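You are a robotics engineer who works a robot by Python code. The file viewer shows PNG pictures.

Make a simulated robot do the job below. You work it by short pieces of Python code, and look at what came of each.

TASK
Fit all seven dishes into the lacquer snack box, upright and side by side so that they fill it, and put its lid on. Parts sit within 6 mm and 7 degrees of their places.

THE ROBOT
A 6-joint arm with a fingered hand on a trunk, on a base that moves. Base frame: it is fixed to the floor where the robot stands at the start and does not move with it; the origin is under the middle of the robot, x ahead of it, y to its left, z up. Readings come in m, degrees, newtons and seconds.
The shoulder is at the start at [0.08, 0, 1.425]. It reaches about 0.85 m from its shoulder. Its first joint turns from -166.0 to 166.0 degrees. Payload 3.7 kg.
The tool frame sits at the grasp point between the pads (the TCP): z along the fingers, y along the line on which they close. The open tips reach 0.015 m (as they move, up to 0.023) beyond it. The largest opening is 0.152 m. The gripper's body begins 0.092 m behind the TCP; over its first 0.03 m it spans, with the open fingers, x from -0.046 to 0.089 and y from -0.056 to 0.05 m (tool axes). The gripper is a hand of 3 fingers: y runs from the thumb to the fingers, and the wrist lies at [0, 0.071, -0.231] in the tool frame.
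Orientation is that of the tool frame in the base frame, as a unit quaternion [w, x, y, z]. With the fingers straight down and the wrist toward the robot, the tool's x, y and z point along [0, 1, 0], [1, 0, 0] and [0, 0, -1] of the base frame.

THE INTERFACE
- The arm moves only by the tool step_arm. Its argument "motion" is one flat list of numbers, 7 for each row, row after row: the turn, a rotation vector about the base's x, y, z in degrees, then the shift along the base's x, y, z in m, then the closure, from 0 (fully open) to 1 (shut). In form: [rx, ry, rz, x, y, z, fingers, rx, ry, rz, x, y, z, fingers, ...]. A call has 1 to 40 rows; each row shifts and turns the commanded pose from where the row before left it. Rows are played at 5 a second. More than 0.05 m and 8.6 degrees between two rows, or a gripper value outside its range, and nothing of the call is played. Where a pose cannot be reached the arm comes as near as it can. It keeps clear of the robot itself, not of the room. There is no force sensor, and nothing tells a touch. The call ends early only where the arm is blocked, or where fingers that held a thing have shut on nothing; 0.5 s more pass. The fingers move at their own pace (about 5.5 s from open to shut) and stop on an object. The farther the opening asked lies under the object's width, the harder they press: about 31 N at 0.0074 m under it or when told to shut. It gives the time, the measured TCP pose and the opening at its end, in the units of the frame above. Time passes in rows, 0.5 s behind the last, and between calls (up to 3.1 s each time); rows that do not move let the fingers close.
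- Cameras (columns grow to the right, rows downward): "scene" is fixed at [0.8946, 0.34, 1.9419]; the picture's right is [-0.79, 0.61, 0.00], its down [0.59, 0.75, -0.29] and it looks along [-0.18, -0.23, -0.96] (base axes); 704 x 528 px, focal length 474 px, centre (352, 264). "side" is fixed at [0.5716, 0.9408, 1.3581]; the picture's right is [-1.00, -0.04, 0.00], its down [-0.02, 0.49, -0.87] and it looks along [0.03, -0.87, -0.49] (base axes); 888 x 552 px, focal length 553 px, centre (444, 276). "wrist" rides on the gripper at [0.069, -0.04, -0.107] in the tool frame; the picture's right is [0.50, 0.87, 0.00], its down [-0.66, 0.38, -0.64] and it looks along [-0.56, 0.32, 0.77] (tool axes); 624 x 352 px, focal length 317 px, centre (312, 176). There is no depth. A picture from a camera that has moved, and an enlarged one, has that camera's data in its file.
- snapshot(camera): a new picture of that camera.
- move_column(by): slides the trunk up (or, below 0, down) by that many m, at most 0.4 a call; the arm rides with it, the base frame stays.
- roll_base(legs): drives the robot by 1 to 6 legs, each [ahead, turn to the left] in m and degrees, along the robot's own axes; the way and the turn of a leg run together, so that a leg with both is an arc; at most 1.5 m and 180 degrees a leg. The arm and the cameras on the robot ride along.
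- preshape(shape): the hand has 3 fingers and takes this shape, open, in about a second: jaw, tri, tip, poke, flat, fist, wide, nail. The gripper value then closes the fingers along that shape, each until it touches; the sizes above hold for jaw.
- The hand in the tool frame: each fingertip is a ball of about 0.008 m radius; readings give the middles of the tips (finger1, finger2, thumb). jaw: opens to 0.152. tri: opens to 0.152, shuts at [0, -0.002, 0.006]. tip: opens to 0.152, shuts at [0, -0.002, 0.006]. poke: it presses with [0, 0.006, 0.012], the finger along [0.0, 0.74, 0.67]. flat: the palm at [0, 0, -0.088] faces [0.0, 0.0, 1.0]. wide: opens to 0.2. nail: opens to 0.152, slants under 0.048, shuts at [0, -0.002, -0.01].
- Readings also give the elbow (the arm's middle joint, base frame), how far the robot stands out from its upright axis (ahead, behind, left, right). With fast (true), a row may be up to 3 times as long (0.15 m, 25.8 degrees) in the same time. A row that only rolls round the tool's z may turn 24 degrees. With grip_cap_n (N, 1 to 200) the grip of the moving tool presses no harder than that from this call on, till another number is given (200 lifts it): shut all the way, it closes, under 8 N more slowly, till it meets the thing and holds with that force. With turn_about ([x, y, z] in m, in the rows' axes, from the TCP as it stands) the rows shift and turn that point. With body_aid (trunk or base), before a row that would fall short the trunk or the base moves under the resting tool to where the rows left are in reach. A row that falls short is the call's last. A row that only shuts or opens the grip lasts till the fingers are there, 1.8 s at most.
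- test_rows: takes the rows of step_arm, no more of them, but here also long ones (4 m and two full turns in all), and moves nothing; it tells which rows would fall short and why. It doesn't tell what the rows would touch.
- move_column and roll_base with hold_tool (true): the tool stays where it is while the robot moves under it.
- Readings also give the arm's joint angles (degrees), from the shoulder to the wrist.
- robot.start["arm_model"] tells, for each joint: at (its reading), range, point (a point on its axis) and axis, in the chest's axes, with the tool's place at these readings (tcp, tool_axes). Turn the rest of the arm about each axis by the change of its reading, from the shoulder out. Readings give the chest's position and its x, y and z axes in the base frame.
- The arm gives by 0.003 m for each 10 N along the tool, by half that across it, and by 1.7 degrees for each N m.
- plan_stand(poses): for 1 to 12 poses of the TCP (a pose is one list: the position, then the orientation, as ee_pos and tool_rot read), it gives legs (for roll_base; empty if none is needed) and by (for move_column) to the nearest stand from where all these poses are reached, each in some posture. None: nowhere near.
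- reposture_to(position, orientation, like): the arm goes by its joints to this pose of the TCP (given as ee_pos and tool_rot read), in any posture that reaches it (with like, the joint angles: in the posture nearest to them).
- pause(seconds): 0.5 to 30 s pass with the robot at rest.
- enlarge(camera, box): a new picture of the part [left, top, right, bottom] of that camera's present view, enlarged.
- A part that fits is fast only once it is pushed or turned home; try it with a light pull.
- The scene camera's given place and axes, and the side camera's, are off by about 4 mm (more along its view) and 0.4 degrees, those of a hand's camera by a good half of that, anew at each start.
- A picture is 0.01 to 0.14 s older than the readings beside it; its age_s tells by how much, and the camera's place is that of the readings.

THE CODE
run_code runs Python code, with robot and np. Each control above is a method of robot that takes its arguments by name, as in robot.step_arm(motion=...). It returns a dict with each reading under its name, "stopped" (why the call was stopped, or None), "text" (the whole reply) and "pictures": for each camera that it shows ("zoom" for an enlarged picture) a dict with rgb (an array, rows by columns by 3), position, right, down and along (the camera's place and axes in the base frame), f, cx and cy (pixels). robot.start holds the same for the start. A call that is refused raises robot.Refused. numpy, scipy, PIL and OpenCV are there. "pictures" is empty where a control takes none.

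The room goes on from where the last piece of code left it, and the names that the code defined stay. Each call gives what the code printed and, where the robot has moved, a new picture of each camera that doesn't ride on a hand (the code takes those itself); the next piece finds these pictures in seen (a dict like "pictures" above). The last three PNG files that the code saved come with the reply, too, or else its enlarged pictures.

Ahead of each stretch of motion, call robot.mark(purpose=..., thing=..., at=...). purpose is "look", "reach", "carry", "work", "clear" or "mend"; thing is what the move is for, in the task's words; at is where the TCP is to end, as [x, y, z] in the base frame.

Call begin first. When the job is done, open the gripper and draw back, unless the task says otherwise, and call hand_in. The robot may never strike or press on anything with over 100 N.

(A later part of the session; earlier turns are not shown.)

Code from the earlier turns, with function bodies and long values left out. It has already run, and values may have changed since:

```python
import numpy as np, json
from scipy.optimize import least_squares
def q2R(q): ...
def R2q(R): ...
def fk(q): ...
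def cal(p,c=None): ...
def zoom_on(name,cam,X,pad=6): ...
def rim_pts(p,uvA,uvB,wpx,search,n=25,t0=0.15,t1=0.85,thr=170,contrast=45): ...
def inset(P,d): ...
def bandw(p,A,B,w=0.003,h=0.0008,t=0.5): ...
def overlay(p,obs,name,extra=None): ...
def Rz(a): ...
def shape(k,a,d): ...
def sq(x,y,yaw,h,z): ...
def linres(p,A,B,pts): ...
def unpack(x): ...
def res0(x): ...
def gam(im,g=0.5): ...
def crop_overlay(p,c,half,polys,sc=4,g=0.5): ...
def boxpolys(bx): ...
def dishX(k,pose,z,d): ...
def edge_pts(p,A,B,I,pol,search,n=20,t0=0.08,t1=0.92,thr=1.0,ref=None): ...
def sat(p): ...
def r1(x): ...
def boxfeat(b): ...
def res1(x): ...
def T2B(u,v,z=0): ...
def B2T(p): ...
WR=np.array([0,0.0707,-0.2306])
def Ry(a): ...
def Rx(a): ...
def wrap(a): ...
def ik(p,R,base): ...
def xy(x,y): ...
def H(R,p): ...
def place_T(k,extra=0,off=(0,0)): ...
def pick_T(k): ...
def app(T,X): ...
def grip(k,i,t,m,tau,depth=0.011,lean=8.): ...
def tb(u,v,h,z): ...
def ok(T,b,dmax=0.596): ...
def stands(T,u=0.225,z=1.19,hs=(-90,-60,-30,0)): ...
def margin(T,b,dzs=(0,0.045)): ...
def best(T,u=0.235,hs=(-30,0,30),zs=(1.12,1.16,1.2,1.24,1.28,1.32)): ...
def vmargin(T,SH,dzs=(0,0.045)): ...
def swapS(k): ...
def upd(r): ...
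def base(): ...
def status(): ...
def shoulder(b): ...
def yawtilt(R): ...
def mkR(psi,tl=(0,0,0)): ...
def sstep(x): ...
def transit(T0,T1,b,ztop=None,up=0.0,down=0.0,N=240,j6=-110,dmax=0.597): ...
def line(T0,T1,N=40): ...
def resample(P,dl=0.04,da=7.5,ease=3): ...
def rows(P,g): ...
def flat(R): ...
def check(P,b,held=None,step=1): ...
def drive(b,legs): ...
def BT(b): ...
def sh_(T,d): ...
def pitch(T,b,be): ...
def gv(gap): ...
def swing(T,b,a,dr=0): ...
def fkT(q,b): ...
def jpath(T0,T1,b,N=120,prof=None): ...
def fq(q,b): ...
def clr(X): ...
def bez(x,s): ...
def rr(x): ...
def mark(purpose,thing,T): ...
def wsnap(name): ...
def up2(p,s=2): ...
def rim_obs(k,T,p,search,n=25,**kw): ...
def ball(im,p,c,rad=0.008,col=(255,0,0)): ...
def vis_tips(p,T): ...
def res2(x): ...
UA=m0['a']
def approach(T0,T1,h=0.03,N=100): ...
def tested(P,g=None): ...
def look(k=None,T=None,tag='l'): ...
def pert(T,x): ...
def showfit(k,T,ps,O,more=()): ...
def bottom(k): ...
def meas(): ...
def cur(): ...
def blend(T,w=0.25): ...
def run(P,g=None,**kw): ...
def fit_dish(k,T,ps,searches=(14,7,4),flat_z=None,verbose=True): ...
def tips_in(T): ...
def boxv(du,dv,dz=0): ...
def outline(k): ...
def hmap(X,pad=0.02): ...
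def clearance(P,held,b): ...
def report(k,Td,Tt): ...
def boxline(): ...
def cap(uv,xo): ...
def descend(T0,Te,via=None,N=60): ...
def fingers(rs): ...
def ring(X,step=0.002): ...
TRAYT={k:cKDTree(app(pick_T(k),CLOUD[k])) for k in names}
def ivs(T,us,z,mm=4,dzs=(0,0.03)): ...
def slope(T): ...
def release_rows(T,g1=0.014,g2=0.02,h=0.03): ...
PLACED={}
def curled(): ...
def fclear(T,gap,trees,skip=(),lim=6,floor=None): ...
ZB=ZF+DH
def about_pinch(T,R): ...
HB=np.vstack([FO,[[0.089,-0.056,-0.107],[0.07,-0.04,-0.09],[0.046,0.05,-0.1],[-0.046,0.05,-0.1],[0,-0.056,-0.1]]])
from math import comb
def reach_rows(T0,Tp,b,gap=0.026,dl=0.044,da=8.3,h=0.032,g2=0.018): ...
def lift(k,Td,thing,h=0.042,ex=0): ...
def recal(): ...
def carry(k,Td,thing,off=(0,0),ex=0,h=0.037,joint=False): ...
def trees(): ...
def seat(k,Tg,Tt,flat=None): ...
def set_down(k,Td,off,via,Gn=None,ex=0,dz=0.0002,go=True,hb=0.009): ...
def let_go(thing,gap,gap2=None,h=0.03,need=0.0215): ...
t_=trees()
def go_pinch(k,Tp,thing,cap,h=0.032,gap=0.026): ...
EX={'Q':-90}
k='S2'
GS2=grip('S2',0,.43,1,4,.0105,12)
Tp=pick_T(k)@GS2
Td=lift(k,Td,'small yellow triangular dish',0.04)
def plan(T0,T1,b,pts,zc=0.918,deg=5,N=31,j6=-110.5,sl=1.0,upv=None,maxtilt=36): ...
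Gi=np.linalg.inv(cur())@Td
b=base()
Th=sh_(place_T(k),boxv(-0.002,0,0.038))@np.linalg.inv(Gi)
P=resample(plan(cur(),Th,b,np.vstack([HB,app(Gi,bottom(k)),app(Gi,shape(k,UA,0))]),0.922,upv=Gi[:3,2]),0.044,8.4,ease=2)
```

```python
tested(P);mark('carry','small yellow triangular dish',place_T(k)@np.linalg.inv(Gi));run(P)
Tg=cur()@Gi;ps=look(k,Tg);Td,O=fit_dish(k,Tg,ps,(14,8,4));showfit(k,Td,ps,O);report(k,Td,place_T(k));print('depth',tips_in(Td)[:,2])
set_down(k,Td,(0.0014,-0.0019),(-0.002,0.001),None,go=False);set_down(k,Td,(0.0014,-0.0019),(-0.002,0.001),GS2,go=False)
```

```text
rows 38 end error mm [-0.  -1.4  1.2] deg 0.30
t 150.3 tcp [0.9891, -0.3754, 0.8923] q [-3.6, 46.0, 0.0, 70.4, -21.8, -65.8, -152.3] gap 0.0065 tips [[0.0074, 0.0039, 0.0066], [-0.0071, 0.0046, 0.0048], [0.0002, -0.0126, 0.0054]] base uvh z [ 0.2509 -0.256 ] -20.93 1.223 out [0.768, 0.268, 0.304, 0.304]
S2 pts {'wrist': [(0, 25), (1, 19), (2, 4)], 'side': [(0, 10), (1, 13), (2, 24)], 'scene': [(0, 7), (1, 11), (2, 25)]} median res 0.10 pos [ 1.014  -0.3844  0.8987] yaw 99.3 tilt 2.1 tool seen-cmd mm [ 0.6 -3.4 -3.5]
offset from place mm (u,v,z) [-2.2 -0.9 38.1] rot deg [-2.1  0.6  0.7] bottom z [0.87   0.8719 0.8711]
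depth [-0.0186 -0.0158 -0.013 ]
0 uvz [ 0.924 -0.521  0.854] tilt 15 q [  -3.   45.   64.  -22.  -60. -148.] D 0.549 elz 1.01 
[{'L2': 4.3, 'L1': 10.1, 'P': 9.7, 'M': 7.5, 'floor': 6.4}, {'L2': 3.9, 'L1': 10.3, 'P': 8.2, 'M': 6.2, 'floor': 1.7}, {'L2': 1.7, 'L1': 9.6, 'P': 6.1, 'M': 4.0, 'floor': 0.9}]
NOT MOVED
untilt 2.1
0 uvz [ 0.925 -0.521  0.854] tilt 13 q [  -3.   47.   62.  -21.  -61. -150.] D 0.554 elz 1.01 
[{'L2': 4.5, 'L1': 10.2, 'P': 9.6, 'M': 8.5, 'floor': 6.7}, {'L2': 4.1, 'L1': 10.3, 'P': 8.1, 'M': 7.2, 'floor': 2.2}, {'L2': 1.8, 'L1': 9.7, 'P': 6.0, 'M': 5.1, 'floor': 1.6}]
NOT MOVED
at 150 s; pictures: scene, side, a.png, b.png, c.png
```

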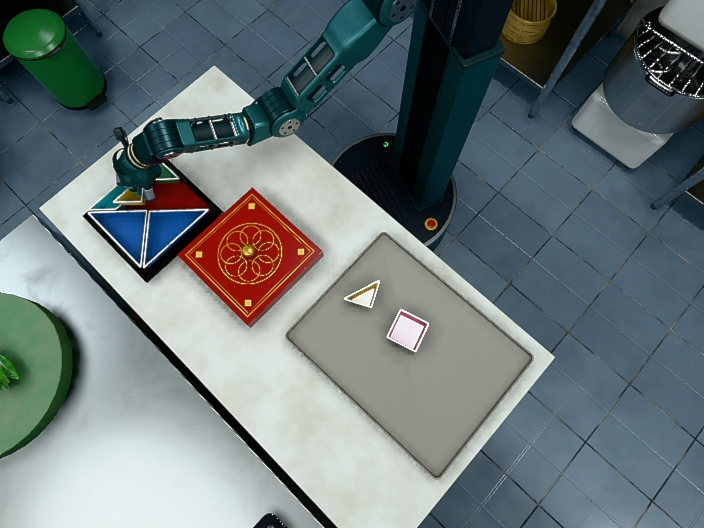

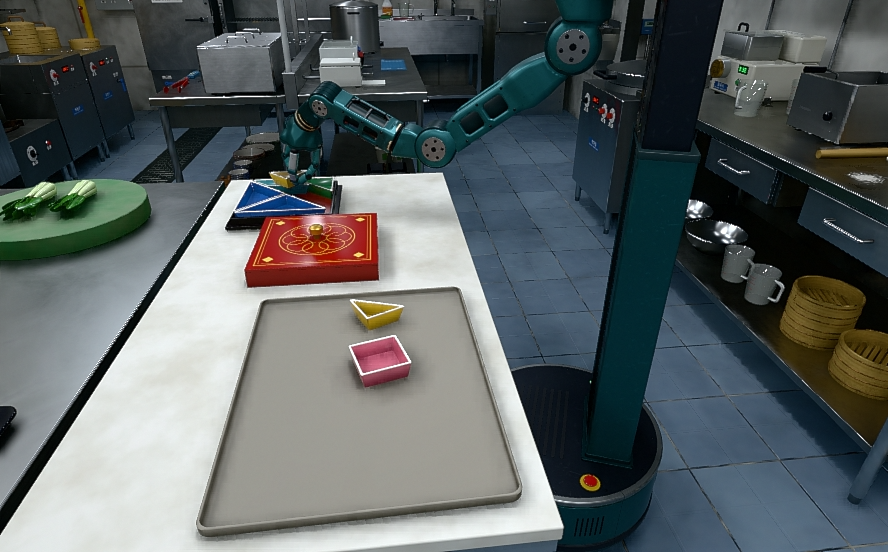

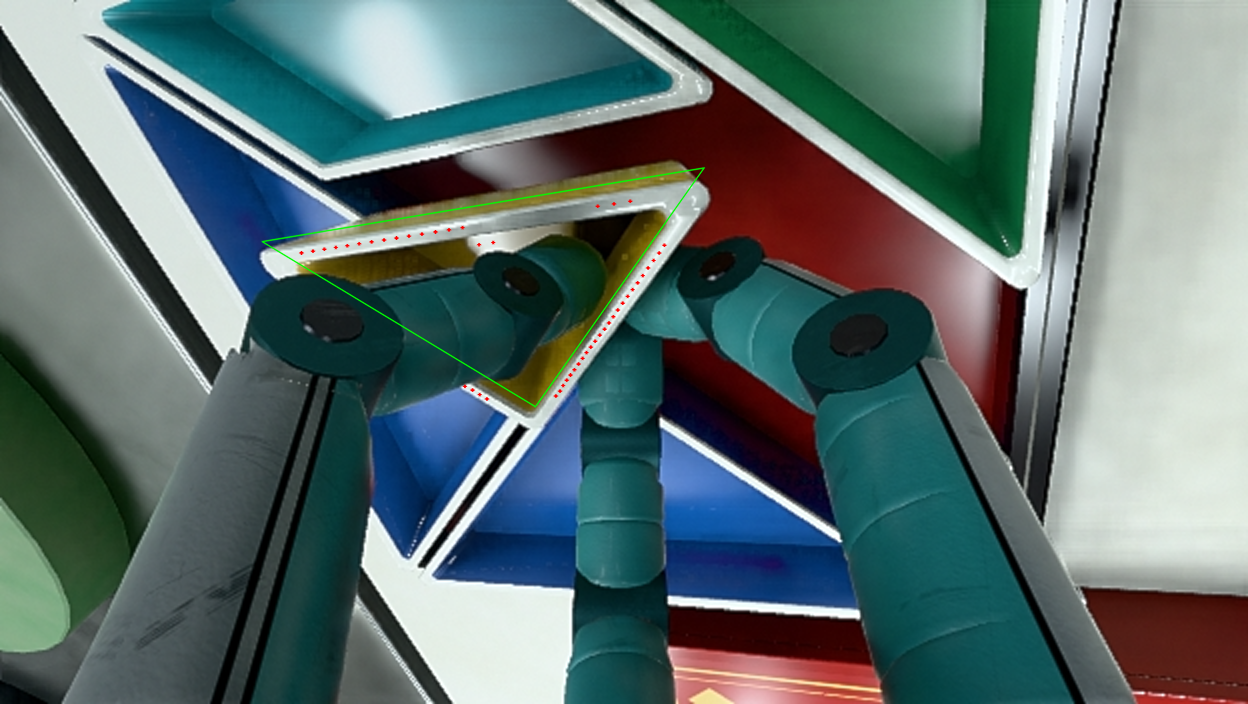

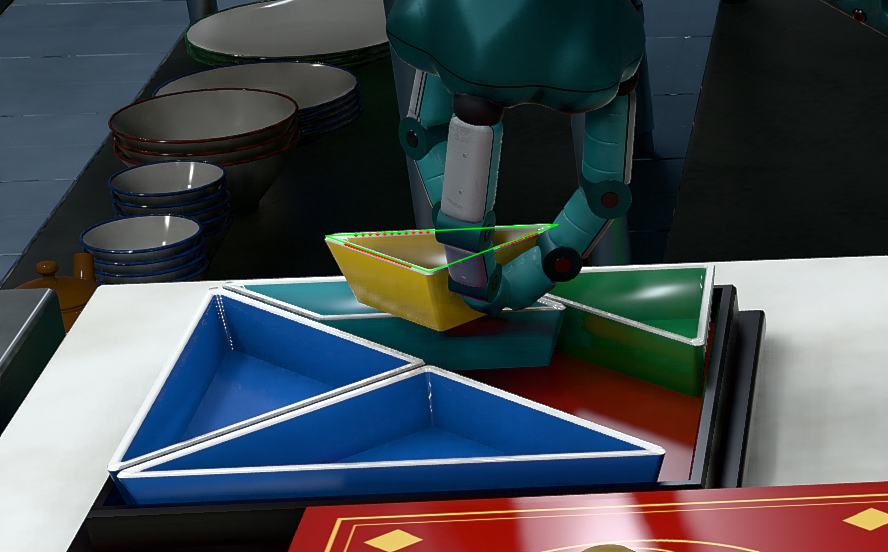

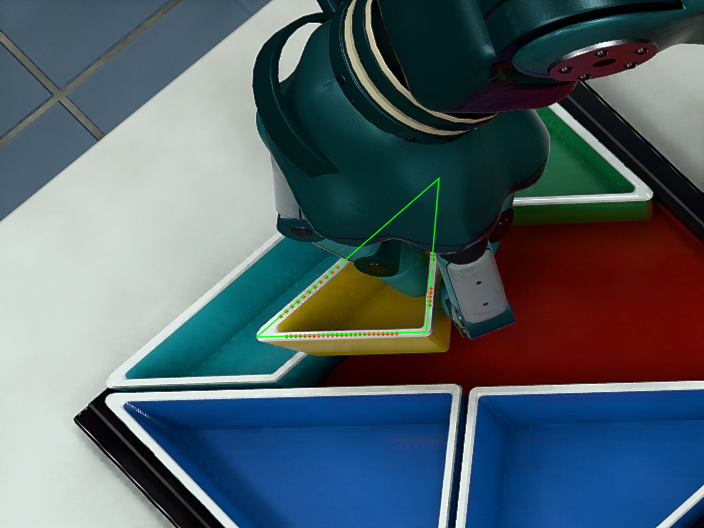

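```python
Td=set_down(k,Td,(0.0015,-0.0019),(-0.003,0.001),GS2)
```

```text
untilt 2.1
0 uvz [ 0.925 -0.521  0.854] tilt 13 q [  -3.   47.   62.  -21.  -61. -150.] D 0.555 elz 1.01 
[{'L2': 4.4, 'L1': 10.1, 'P': 9.6, 'M': 8.6, 'floor': 6.7}, {'L2': 4.0, 'L1': 10.2, 'P': 8.1, 'M': 7.2, 'floor': 2.2}, {'L2': 1.8, 'L1': 9.6, 'P': 6.0, 'M': 5.2, 'floor': 1.6}]
rows 7 end error mm [-0.9  0.2 -0.2] deg 0.34
t 152.2 tcp [0.9922, -0.3741, 0.8537] q [-2.8, 46.2, 0.0, 62.7, -20.7, -60.3, -149.8] gap 0.0065 tips [[0.0074, 0.0039, 0.0066], [-0.007, 0.0044, 0.0032], [0.0002, -0.0126, 0.0054]] base uvh z [ 0.2509 -0.2561] -20.93 1.223 out [0.773, 0.268, 0.304, 0.304]
S2 pts {'wrist': [(0, 23), (1, 25), (2, 5)], 'side': [(0, 7), (1, 4), (2, 25)], 'scene': [(0, 8), (1, 11), (2, 25)]} median res 0.28 pos [ 1.0177 -0.3845  0.8614] yaw 99.6 tilt 0.1 tool seen-cmd mm [  5.5  10.5 -19.4]
offset from place mm (u,v,z) [ 1.4 -1.5  0.8] rot deg [0.1 0.1 1. ] bottom z [0.8338 0.8338 0.8336]
depth [-0.0348 -0.0305 -0.0296]
at 152 s; pictures: scene, side, a.png, b.png, c.png
```

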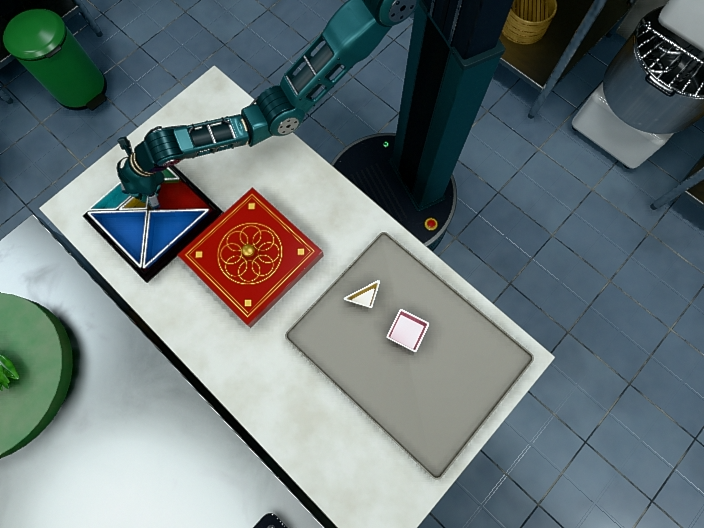

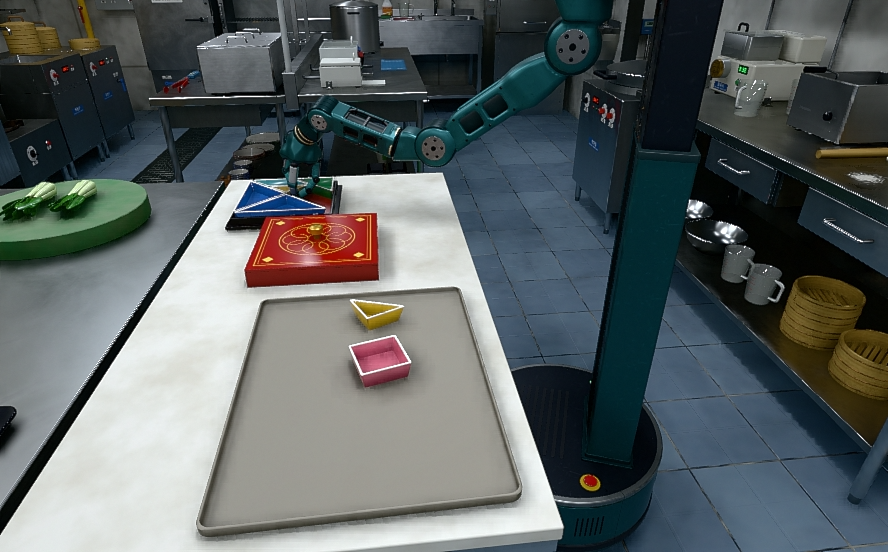

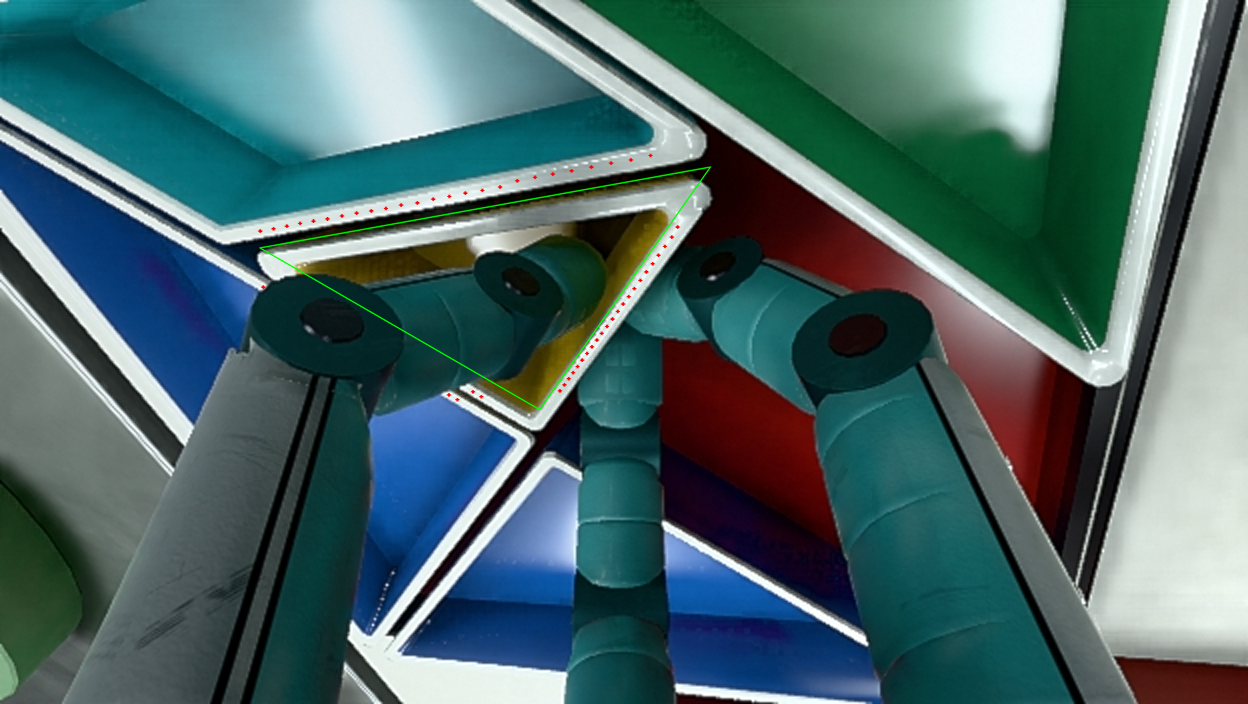

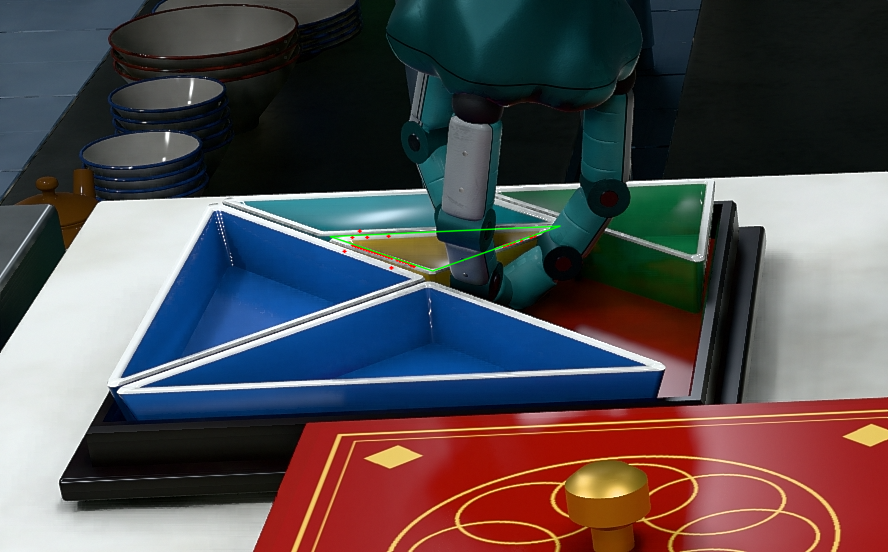

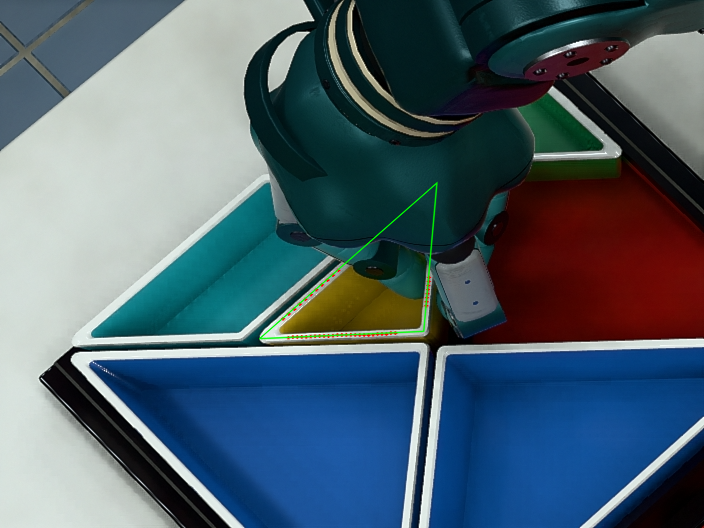

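```python
let_go('small yellow triangular dish',0.017,0.017,0.032);seat('S2',Td,place_T('S2'),ZB)
t_=trees();b=base()
for t,tau,dp,ln in [(.5,0,.0105,10),(.56,0,.0105,10),(.56,0,.0125,16),(.6,0,.0125,16),(.56,0,.009,10),(.56,5,.0105,10),(.56,-5,.0105,10)]:
    A=pick_T('Q')@grip('Q',1,t,1,tau,dp,ln);B=place_T('Q',-90)@grip('Q',1,t,1,tau,dp,ln)
    print(t,tau,dp,ln,'pick',fclear(A,.026,{x:TRAYT[x] for x in ('S1',)},lim=9),'place',[fclear(B,g,t_,lim=9) for g in (0,.018,.026)],int(vmargin(A,shoulder(b)[None])[0][0]),int(vmargin(B,shoulder(b)[None])[0][0]))
```

```text
rows 1 end error mm [-0.5  0.2  0.1] deg 0.26
t 154.3 tcp [0.9924, -0.3741, 0.854] q [-2.8, 46.2, 0.0, 62.6, -20.7, -60.3, -149.7] gap 0.0175 tips [[0.0144, 0.0079, 0.0058], [-0.0142, 0.0078, 0.0062], [-0.0003, -0.0157, 0.0056]] base uvh z [ 0.2506 -0.2562] -20.94 1.223 out [0.776, 0.268, 0.304, 0.304]
separation 0.023549999999999998
rows 4 end error mm [ 0.5  2.4 -1.1] deg 0.33
t 155.7 tcp [0.9895, -0.3691, 0.8848] q [-3.2, 47.0, 0.0, 68.2, -20.0, -66.3, -151.8] gap 0.0178 tips [[0.0144, 0.0079, 0.0058], [-0.0143, 0.0082, 0.006], [-0.0003, -0.0157, 0.0056]] base uvh z [ 0.2508 -0.2561] -20.93 1.223 out [0.772, 0.268, 0.304, 0.304]
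S2 seated [('si', 0, 8), ('si', 1, 3), ('si', 2, 25), ('sc', 1, 13), ('sc', 2, 25)] offset from place mm (u,v,z) [ 1.9 -2.2  0.1] rot deg [ 0.  -0.   0.9] bottom z [0.833 0.833 0.833]
0.5 0 0.0105 10 pick {} place [{'L2': 8.3, 'box': 3.8}, {'L2': 7.3, 'box': -0.1}, {'L2': 5.0, 'box': -3.2}] 26 17
0.56 0 0.0105 10 pick {} place [{'L2': 4.8, 'box': 5.2}, {'L2': 4.0, 'box': 2.2}, {'L2': 1.5, 'box': -0.8}] 26 17
0.56 0 0.0125 16 pick {} place [{'L2': 2.2, 'box': 1.4}, {'L2': 1.1, 'box': -0.5}, {'L2': -1.4, 'box': -3.3}] 28 18
0.6 0 0.0125 16 pick {} place [{'L2': -0.2, 'box': 2.3}, {'L2': -1.2, 'box': 1.1}, {'L2': -3.5, 'box': -1.9}] 29 19
0.56 0 0.009 10 pick {} place [{'L2': 5.5, 'box': 6.5}, {'L2': 4.9, 'box': 3.1}, {'L2': 2.3, 'box': -0.1}] 26 17
0.56 5 0.0105 10 pick {} place [{'L2': 1.9, 'box': 7.0}, {'L2': 0.8, 'box': 3.5}, {'L2': -1.3, 'box': 0.3}] 26 17
0.56 -5 0.0105 10 pick {} place [{'L2': 7.4, 'box': 3.4}, {'L2': 6.9, 'box': 1.0}, {'L2': 4.1, 'box': -2.1}] 27 18
at 156 s; pictures: scene, side, a.png, b.png
```

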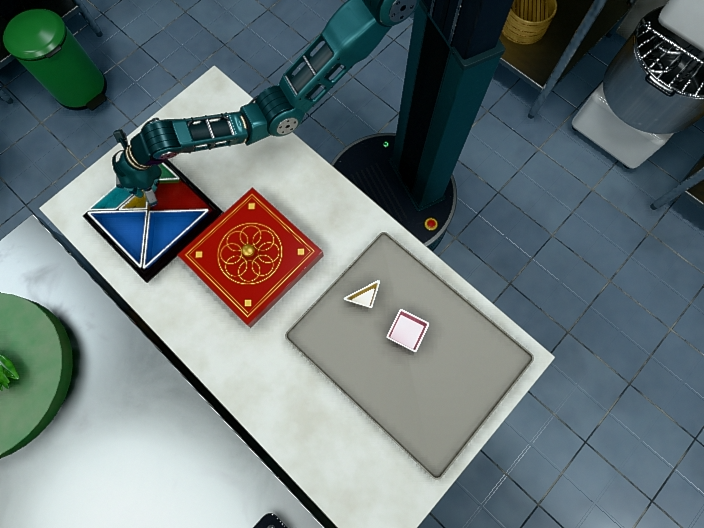

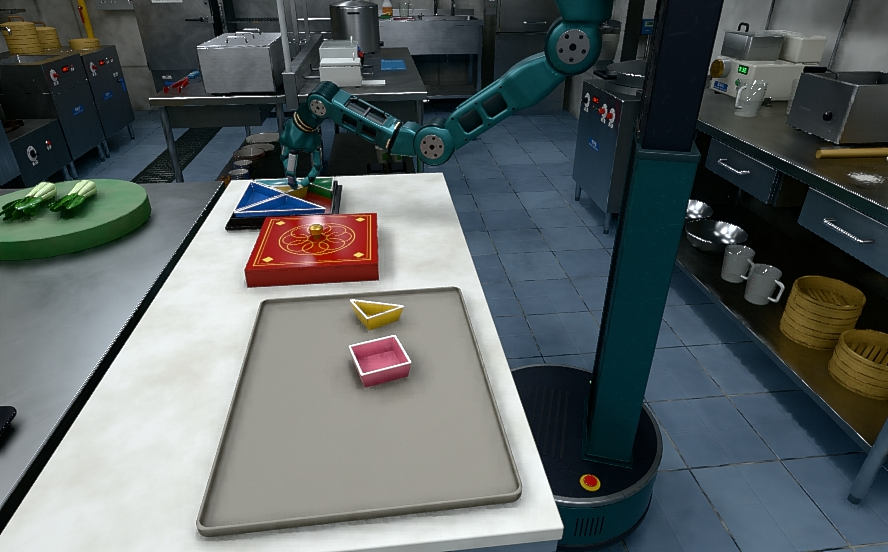

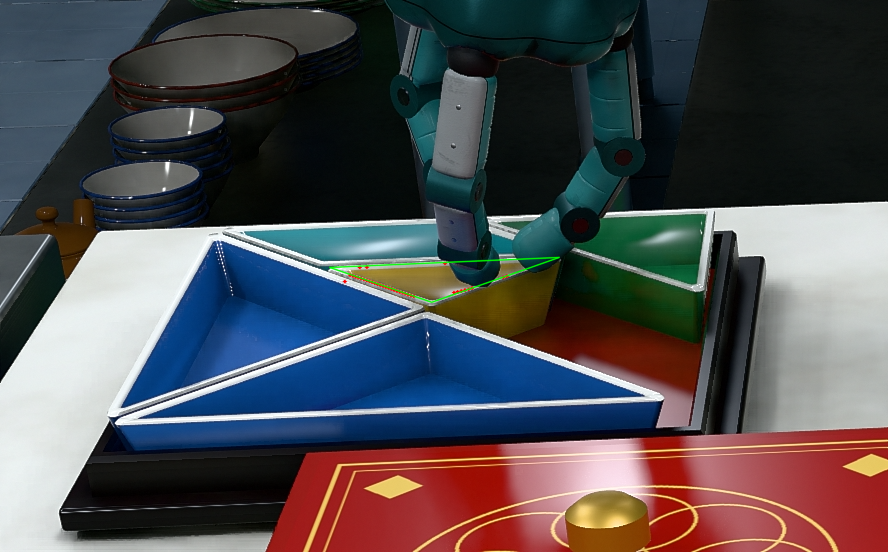

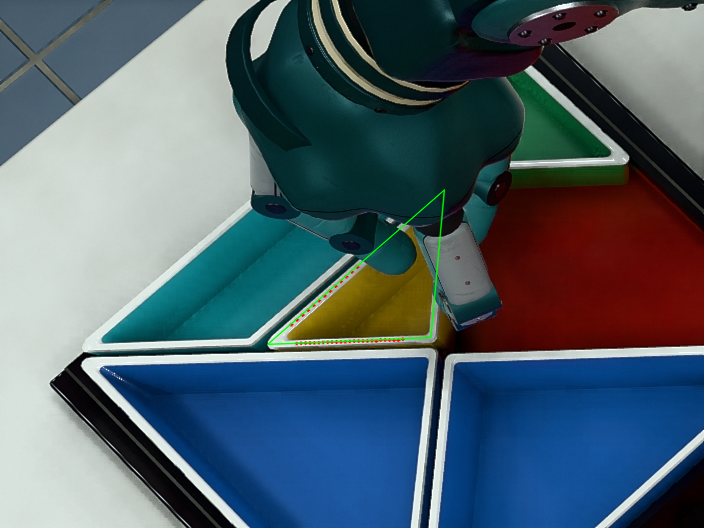

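```python
k='Q';GQ=grip('Q',1,.57,1,0,.009,9);Tp=pick_T(k)@GQ
Td=go_pinch(k,Tp,'pink square dish',15)
if tips_in(Td)[:,2].max()<-0.0045: Td=lift(k,Td,'pink square dish',0.042,-90)
```

```text
clear mm [15, 27, 47, 68, 77, 81, 82, 50, 48, 54, 79, 81, 89, 91, 91, 86, 74, 52, 30, 19, 8, -1, -8, -11, -12, -12, -12] elbow 0.083 max joint step [5. 2. 0. 8. 1. 7. 3.] J6 min -101 J7 max 161
rows 26 end error mm [-0.4  0.8  0.2] deg 0.15
t 162.7 tcp [0.6543, 0.2708, 0.8468] q [-79.2, 39.7, 0.0, 75.6, -31.3, -77.1, -141.6] gap 0.006 tips [[0.0055, 0.0035, 0.0042], [-0.0069, 0.0036, 0.0046], [0.0002, -0.0121, 0.0058]] base uvh z [ 0.2509 -0.2558] -20.93 1.223 out [0.345, 0.268, 0.594, 0.304]
t 163.2 tcp [0.6542, 0.2708, 0.8468] q [-79.2, 39.7, 0.0, 75.6, -31.3, -77.1, -141.6] gap 0.0056 tips [[0.0055, 0.0035, 0.0042], [-0.0069, 0.0036, 0.0046], [0.0002, -0.0121, 0.0058]] base uvh z [ 0.2509 -0.2558] -20.93 1.223 out [0.345, 0.268, 0.594, 0.304]
M seated [('si', 0, 21), ('si', 1, 18), ('si', 2, 25), ('sc', 0, 25), ('sc', 1, 25), ('sc', 2, 15)] offset from place mm (u,v,z) [-0.6 -2.2  0. ] rot deg [-0.  -0.   0.6] bottom z [0.8329 0.8329 0.8329]
S2 seated [('si', 0, 24), ('si', 1, 7), ('si', 2, 25), ('sc', 0, 25), ('sc', 1, 25), ('sc', 2, 25)] offset from place mm (u,v,z) [ 1.4 -2.   0. ] rot deg [-0.  -0.   0.9] bottom z [0.8329 0.8329 0.8329]
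Q pts {'wrist': [(0, 16), (1, 14), (2, 3), (3, 18)], 'side': [(0, 15), (1, 13), (2, 25), (3, 25)], 'scene': [(0, 25), (1, 4), (2, 25), (3, 25)]} median res 0.21 pos [0.6927 0.2811 0.8515] yaw 24.9 tilt 1.5 tool seen-cmd mm [ 0.1 -1.8 -2.1]
bottom [0.8231 0.8249 0.8246 0.8228] depth [-0.0127 -0.0132 -0.0115]
rows 6 end error mm [-0.4 -1.1  0.3] deg 0.22
t 164.8 tcp [0.6542, 0.2691, 0.889] q [-79.1, 42.6, 0.0, 79.7, -30.6, -83.2, -145.3] gap 0.0056 tips [[0.0055, 0.0035, 0.0042], [-0.0069, 0.0036, 0.0046], [0.0002, -0.0121, 0.0058]] base uvh z [ 0.2509 -0.2557] -20.93 1.223 out [0.345, 0.268, 0.594, 0.304]
Q pts {'wrist': [(0, 15), (1, 22), (2, 4), (3, 21)], 'side': [(0, 15), (1, 12), (2, 25), (3, 25)], 'scene': [(0, 25), (1, 5), (2, 25), (3, 25)]} median res 0.21 pos [0.6942 0.2812 0.8913] yaw 24.8 tilt 5.7 tool seen-cmd mm [ 0.9 -2.6 -1.4]
bottom [0.8605 0.8671 0.867  0.8604] depth [-0.0129 -0.0134 -0.0106]
at 165 s; pictures: scene, side, a.png, b.png
```

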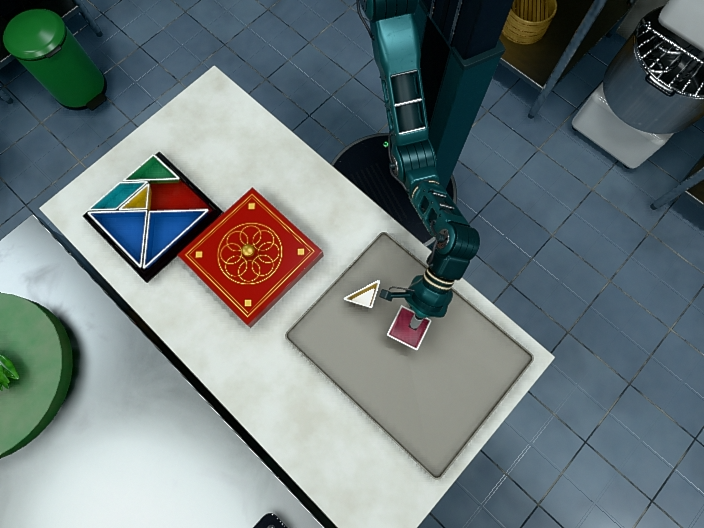

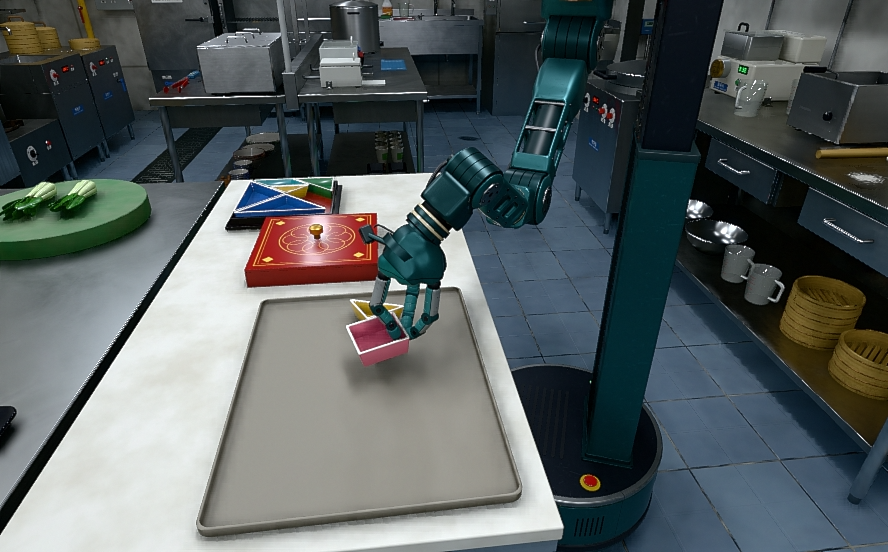

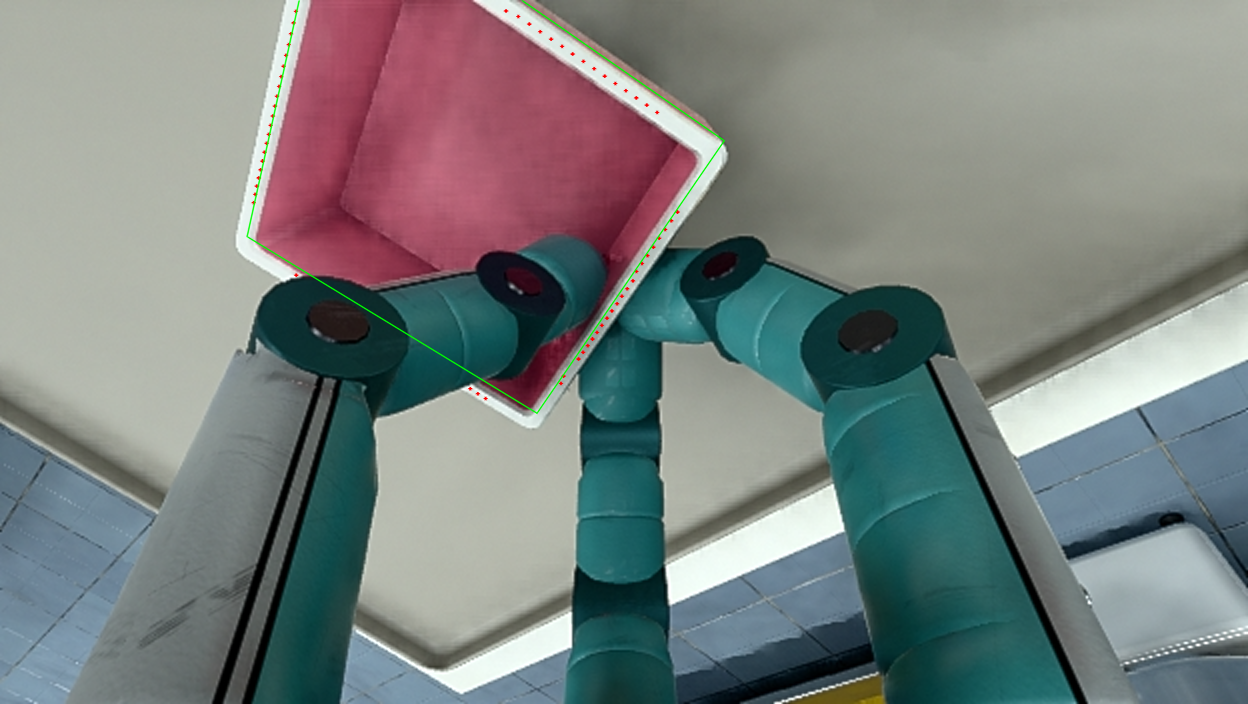

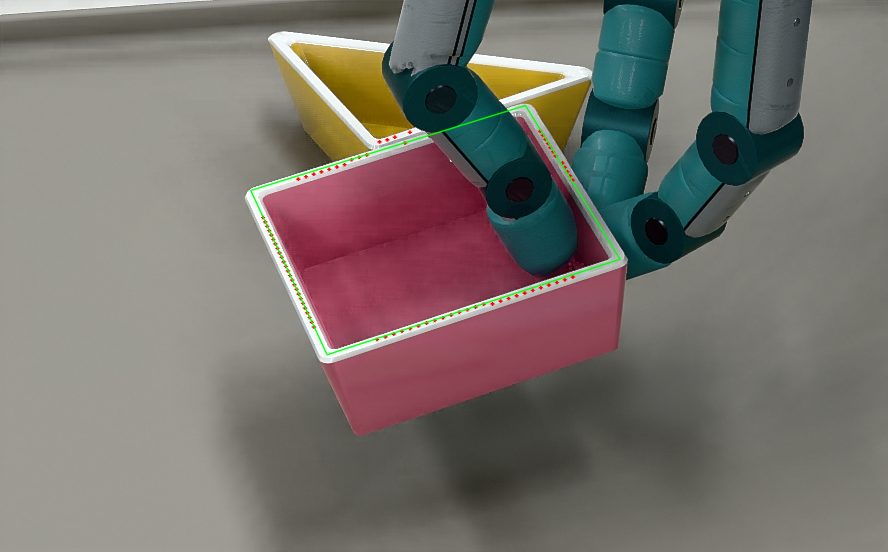

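```python
Td=carry(k,Td,'pink square dish',(-0.001,0.0015),ex=-90)
set_down(k,Td,(0.0012,-0.0011),(-0.002,0.002),GQ,ex=-90,go=False,hb=0.008);
```

```text
clear mm [8, 18, 35, 47, 57, 64, 70, 73, 73, 67, 67, 68, 68, 40, 69, 69, 65, 60, 53, 43, 33, 18, 8] elbow 0.083 max joint step [4. 1. 0. 1. 0. 2. 1.] J6 min -90 J7 max 155
rows 22 end error mm [ 0.8 -2.3 -1.1] deg 0.35
t 169.6 tcp [0.9272, -0.3271, 0.8899] q [-9.7, 35.8, 0.0, 90.9, -27.5, -78.4, -152.9] gap 0.0056 tips [[0.0055, 0.0035, 0.0042], [-0.0069, 0.0036, 0.0046], [0.0002, -0.0121, 0.0058]] base uvh z [ 0.2511 -0.2562] -20.93 1.223 out [0.697, 0.268, 0.304, 0.304]
Q pts {'wrist': [(0, 15), (1, 25), (2, 4), (3, 21)], 'side': [(0, 15), (1, 5), (2, 25), (3, 24)], 'scene': [(1, 4), (2, 25), (3, 21)]} median res 0.21 pos [ 0.9556 -0.3552  0.8961] yaw -36.2 tilt 0.5 tool seen-cmd mm [ 1.7 -4.6 -1.4]
offset from place mm (u,v,z) [-0.7  0.1 35.5] rot deg [0.1 0.5 0.2] bottom z [0.8684 0.8688 0.8685 0.8681]
depth [-0.012  -0.0124 -0.0094]
untilt 6.0
0 uvz [ 0.869 -0.464  0.856] tilt 9 q [  -8.   37.   82.  -25.  -77. -151.] D 0.503 elz 0.97 
[{'L2': 3.9, 'box': 7.1, 'floor': 10.0}, {'L2': 4.0, 'box': 5.4, 'floor': 6.2}, {'L2': 1.4, 'box': 2.4, 'floor': 5.9}]
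NOT MOVED
at 170 s; pictures: scene, side, a.png, b.png, c.png
```

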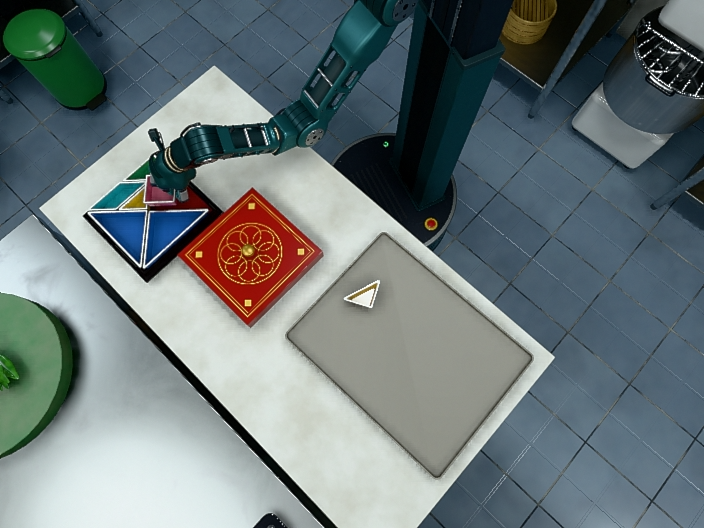

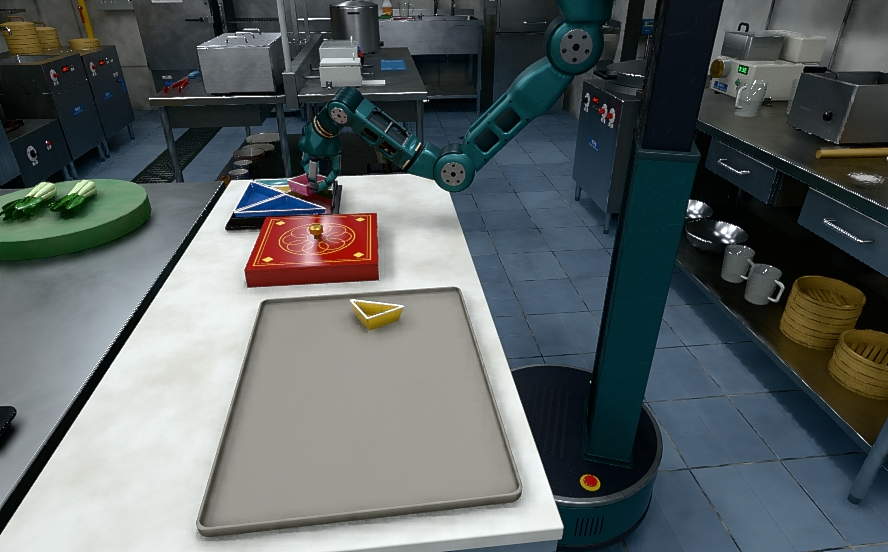

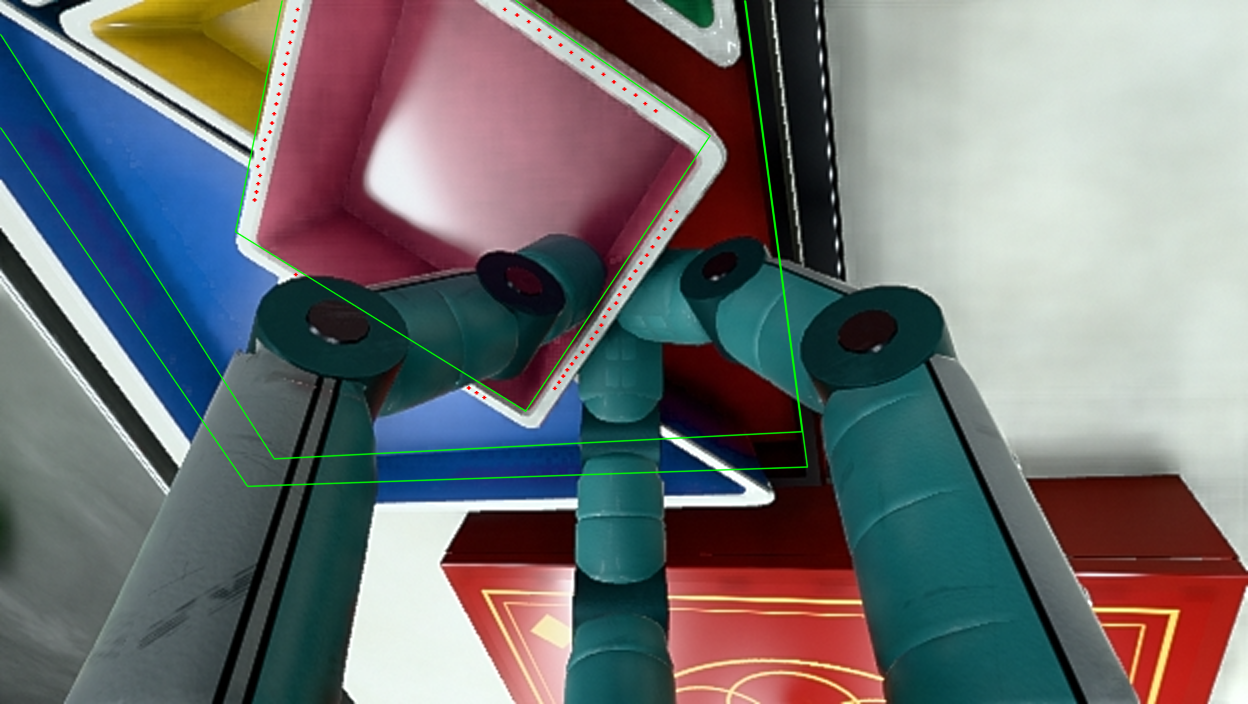

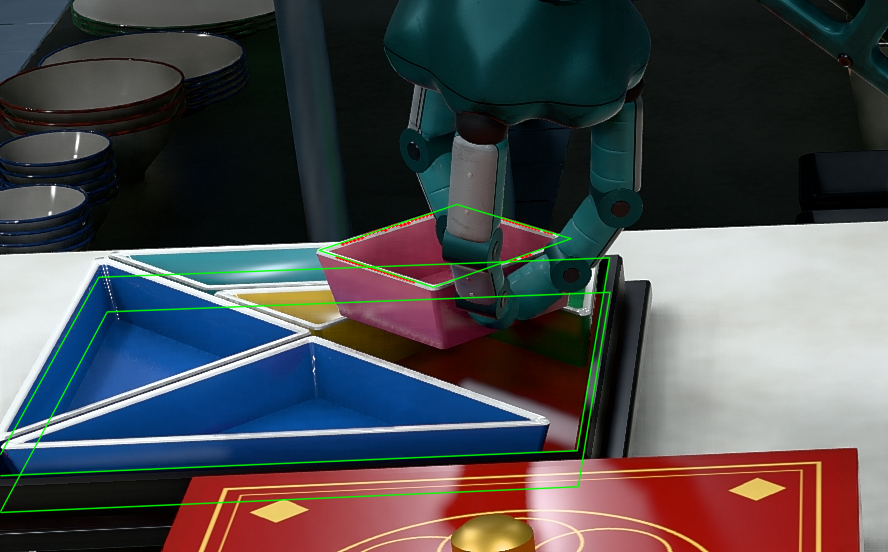

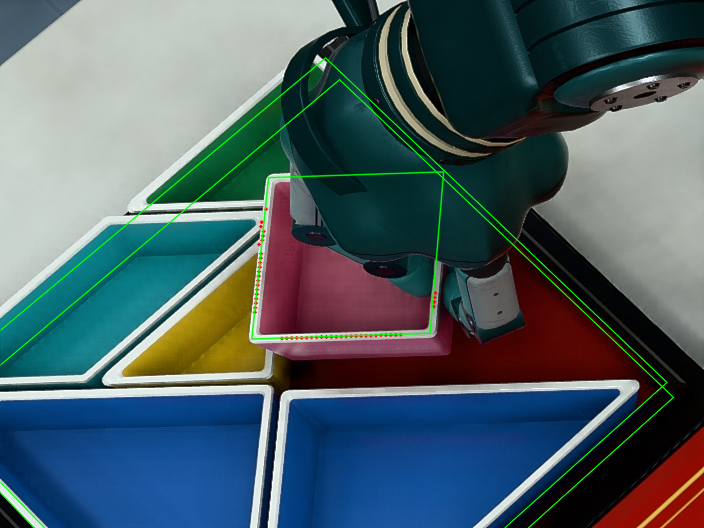

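```python
import inspect
print(status())
```

```text
t 169.6 tcp [0.9272, -0.3271, 0.8899] q [-9.7, 35.8, 0.0, 90.9, -27.5, -78.4, -152.9] gap 0.0056 tips [[0.0055, 0.0035, 0.0042], [-0.0069, 0.0036, 0.0046], [0.0002, -0.0121, 0.0058]] base uvh z [ 0.2511 -0.2562] -20.93 1.223 out [0.697, 0.268, 0.304, 0.304]
None
at 170 s; pictures: none, as the robot has not moved
```

```python
mark('carry','pink square dish',place_T('Q',-90)@np.linalg.inv(np.linalg.inv(cur())@Td))
Td=set_down(k,Td,(0.0012,-0.0011),(-0.002,0.002),GQ,ex=-90,hb=0.008);status()
```

```text
untilt 6.0
0 uvz [ 0.869 -0.464  0.856] tilt 9 q [  -8.   37.   82.  -25.  -77. -151.] D 0.503 elz 0.97 
[{'L2': 3.9, 'box': 7.1, 'floor': 10.0}, {'L2': 4.0, 'box': 5.4, 'floor': 6.2}, {'L2': 1.4, 'box': 2.4, 'floor': 5.9}]
rows 9 end error mm [-1.1  1.8 -1.8] deg 0.27
t 172.2 tcp [0.9279, -0.3246, 0.854] q [-8.5, 37.5, 0.0, 82.1, -24.9, -76.8, -151.1] gap 0.0056 tips [[0.0055, 0.0035, 0.0042], [-0.0069, 0.0036, 0.0046], [0.0002, -0.0121, 0.0058]] base uvh z [ 0.2507 -0.256 ] -20.93 1.223 out [0.703, 0.268, 0.304, 0.304]
Q pts {'wrist': [(0, 16), (1, 25), (2, 4), (3, 22)], 'side': [(0, 21), (1, 10), (2, 25), (3, 22)], 'scene': [(1, 4), (2, 24), (3, 25)]} median res 0.34 pos [ 0.9576 -0.3549  0.8613] yaw -36.3 tilt 0.3 tool seen-cmd mm [ 0.2 -0.3 -4.3]
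offset from place mm (u,v,z) [1.3 0.2 0.7] rot deg [-0.2  0.1  0.1] bottom z [0.8338 0.8337 0.8334 0.8335]
depth [-0.0149 -0.0153 -0.014 ]
t 172.2 tcp [0.9279, -0.3246, 0.854] q [-8.5, 37.5, 0.0, 82.1, -24.9, -76.8, -151.1] gap 0.0056 tips [[0.0055, 0.0035, 0.0042], [-0.0069, 0.0036, 0.0046], [0.0002, -0.0121, 0.0058]] base uvh z [ 0.2507 -0.256 ] -20.93 1.223 out [0.703, 0.268, 0.304, 0.304]
at 172 s; pictures: scene, side, a.png, b.png, c.png
```

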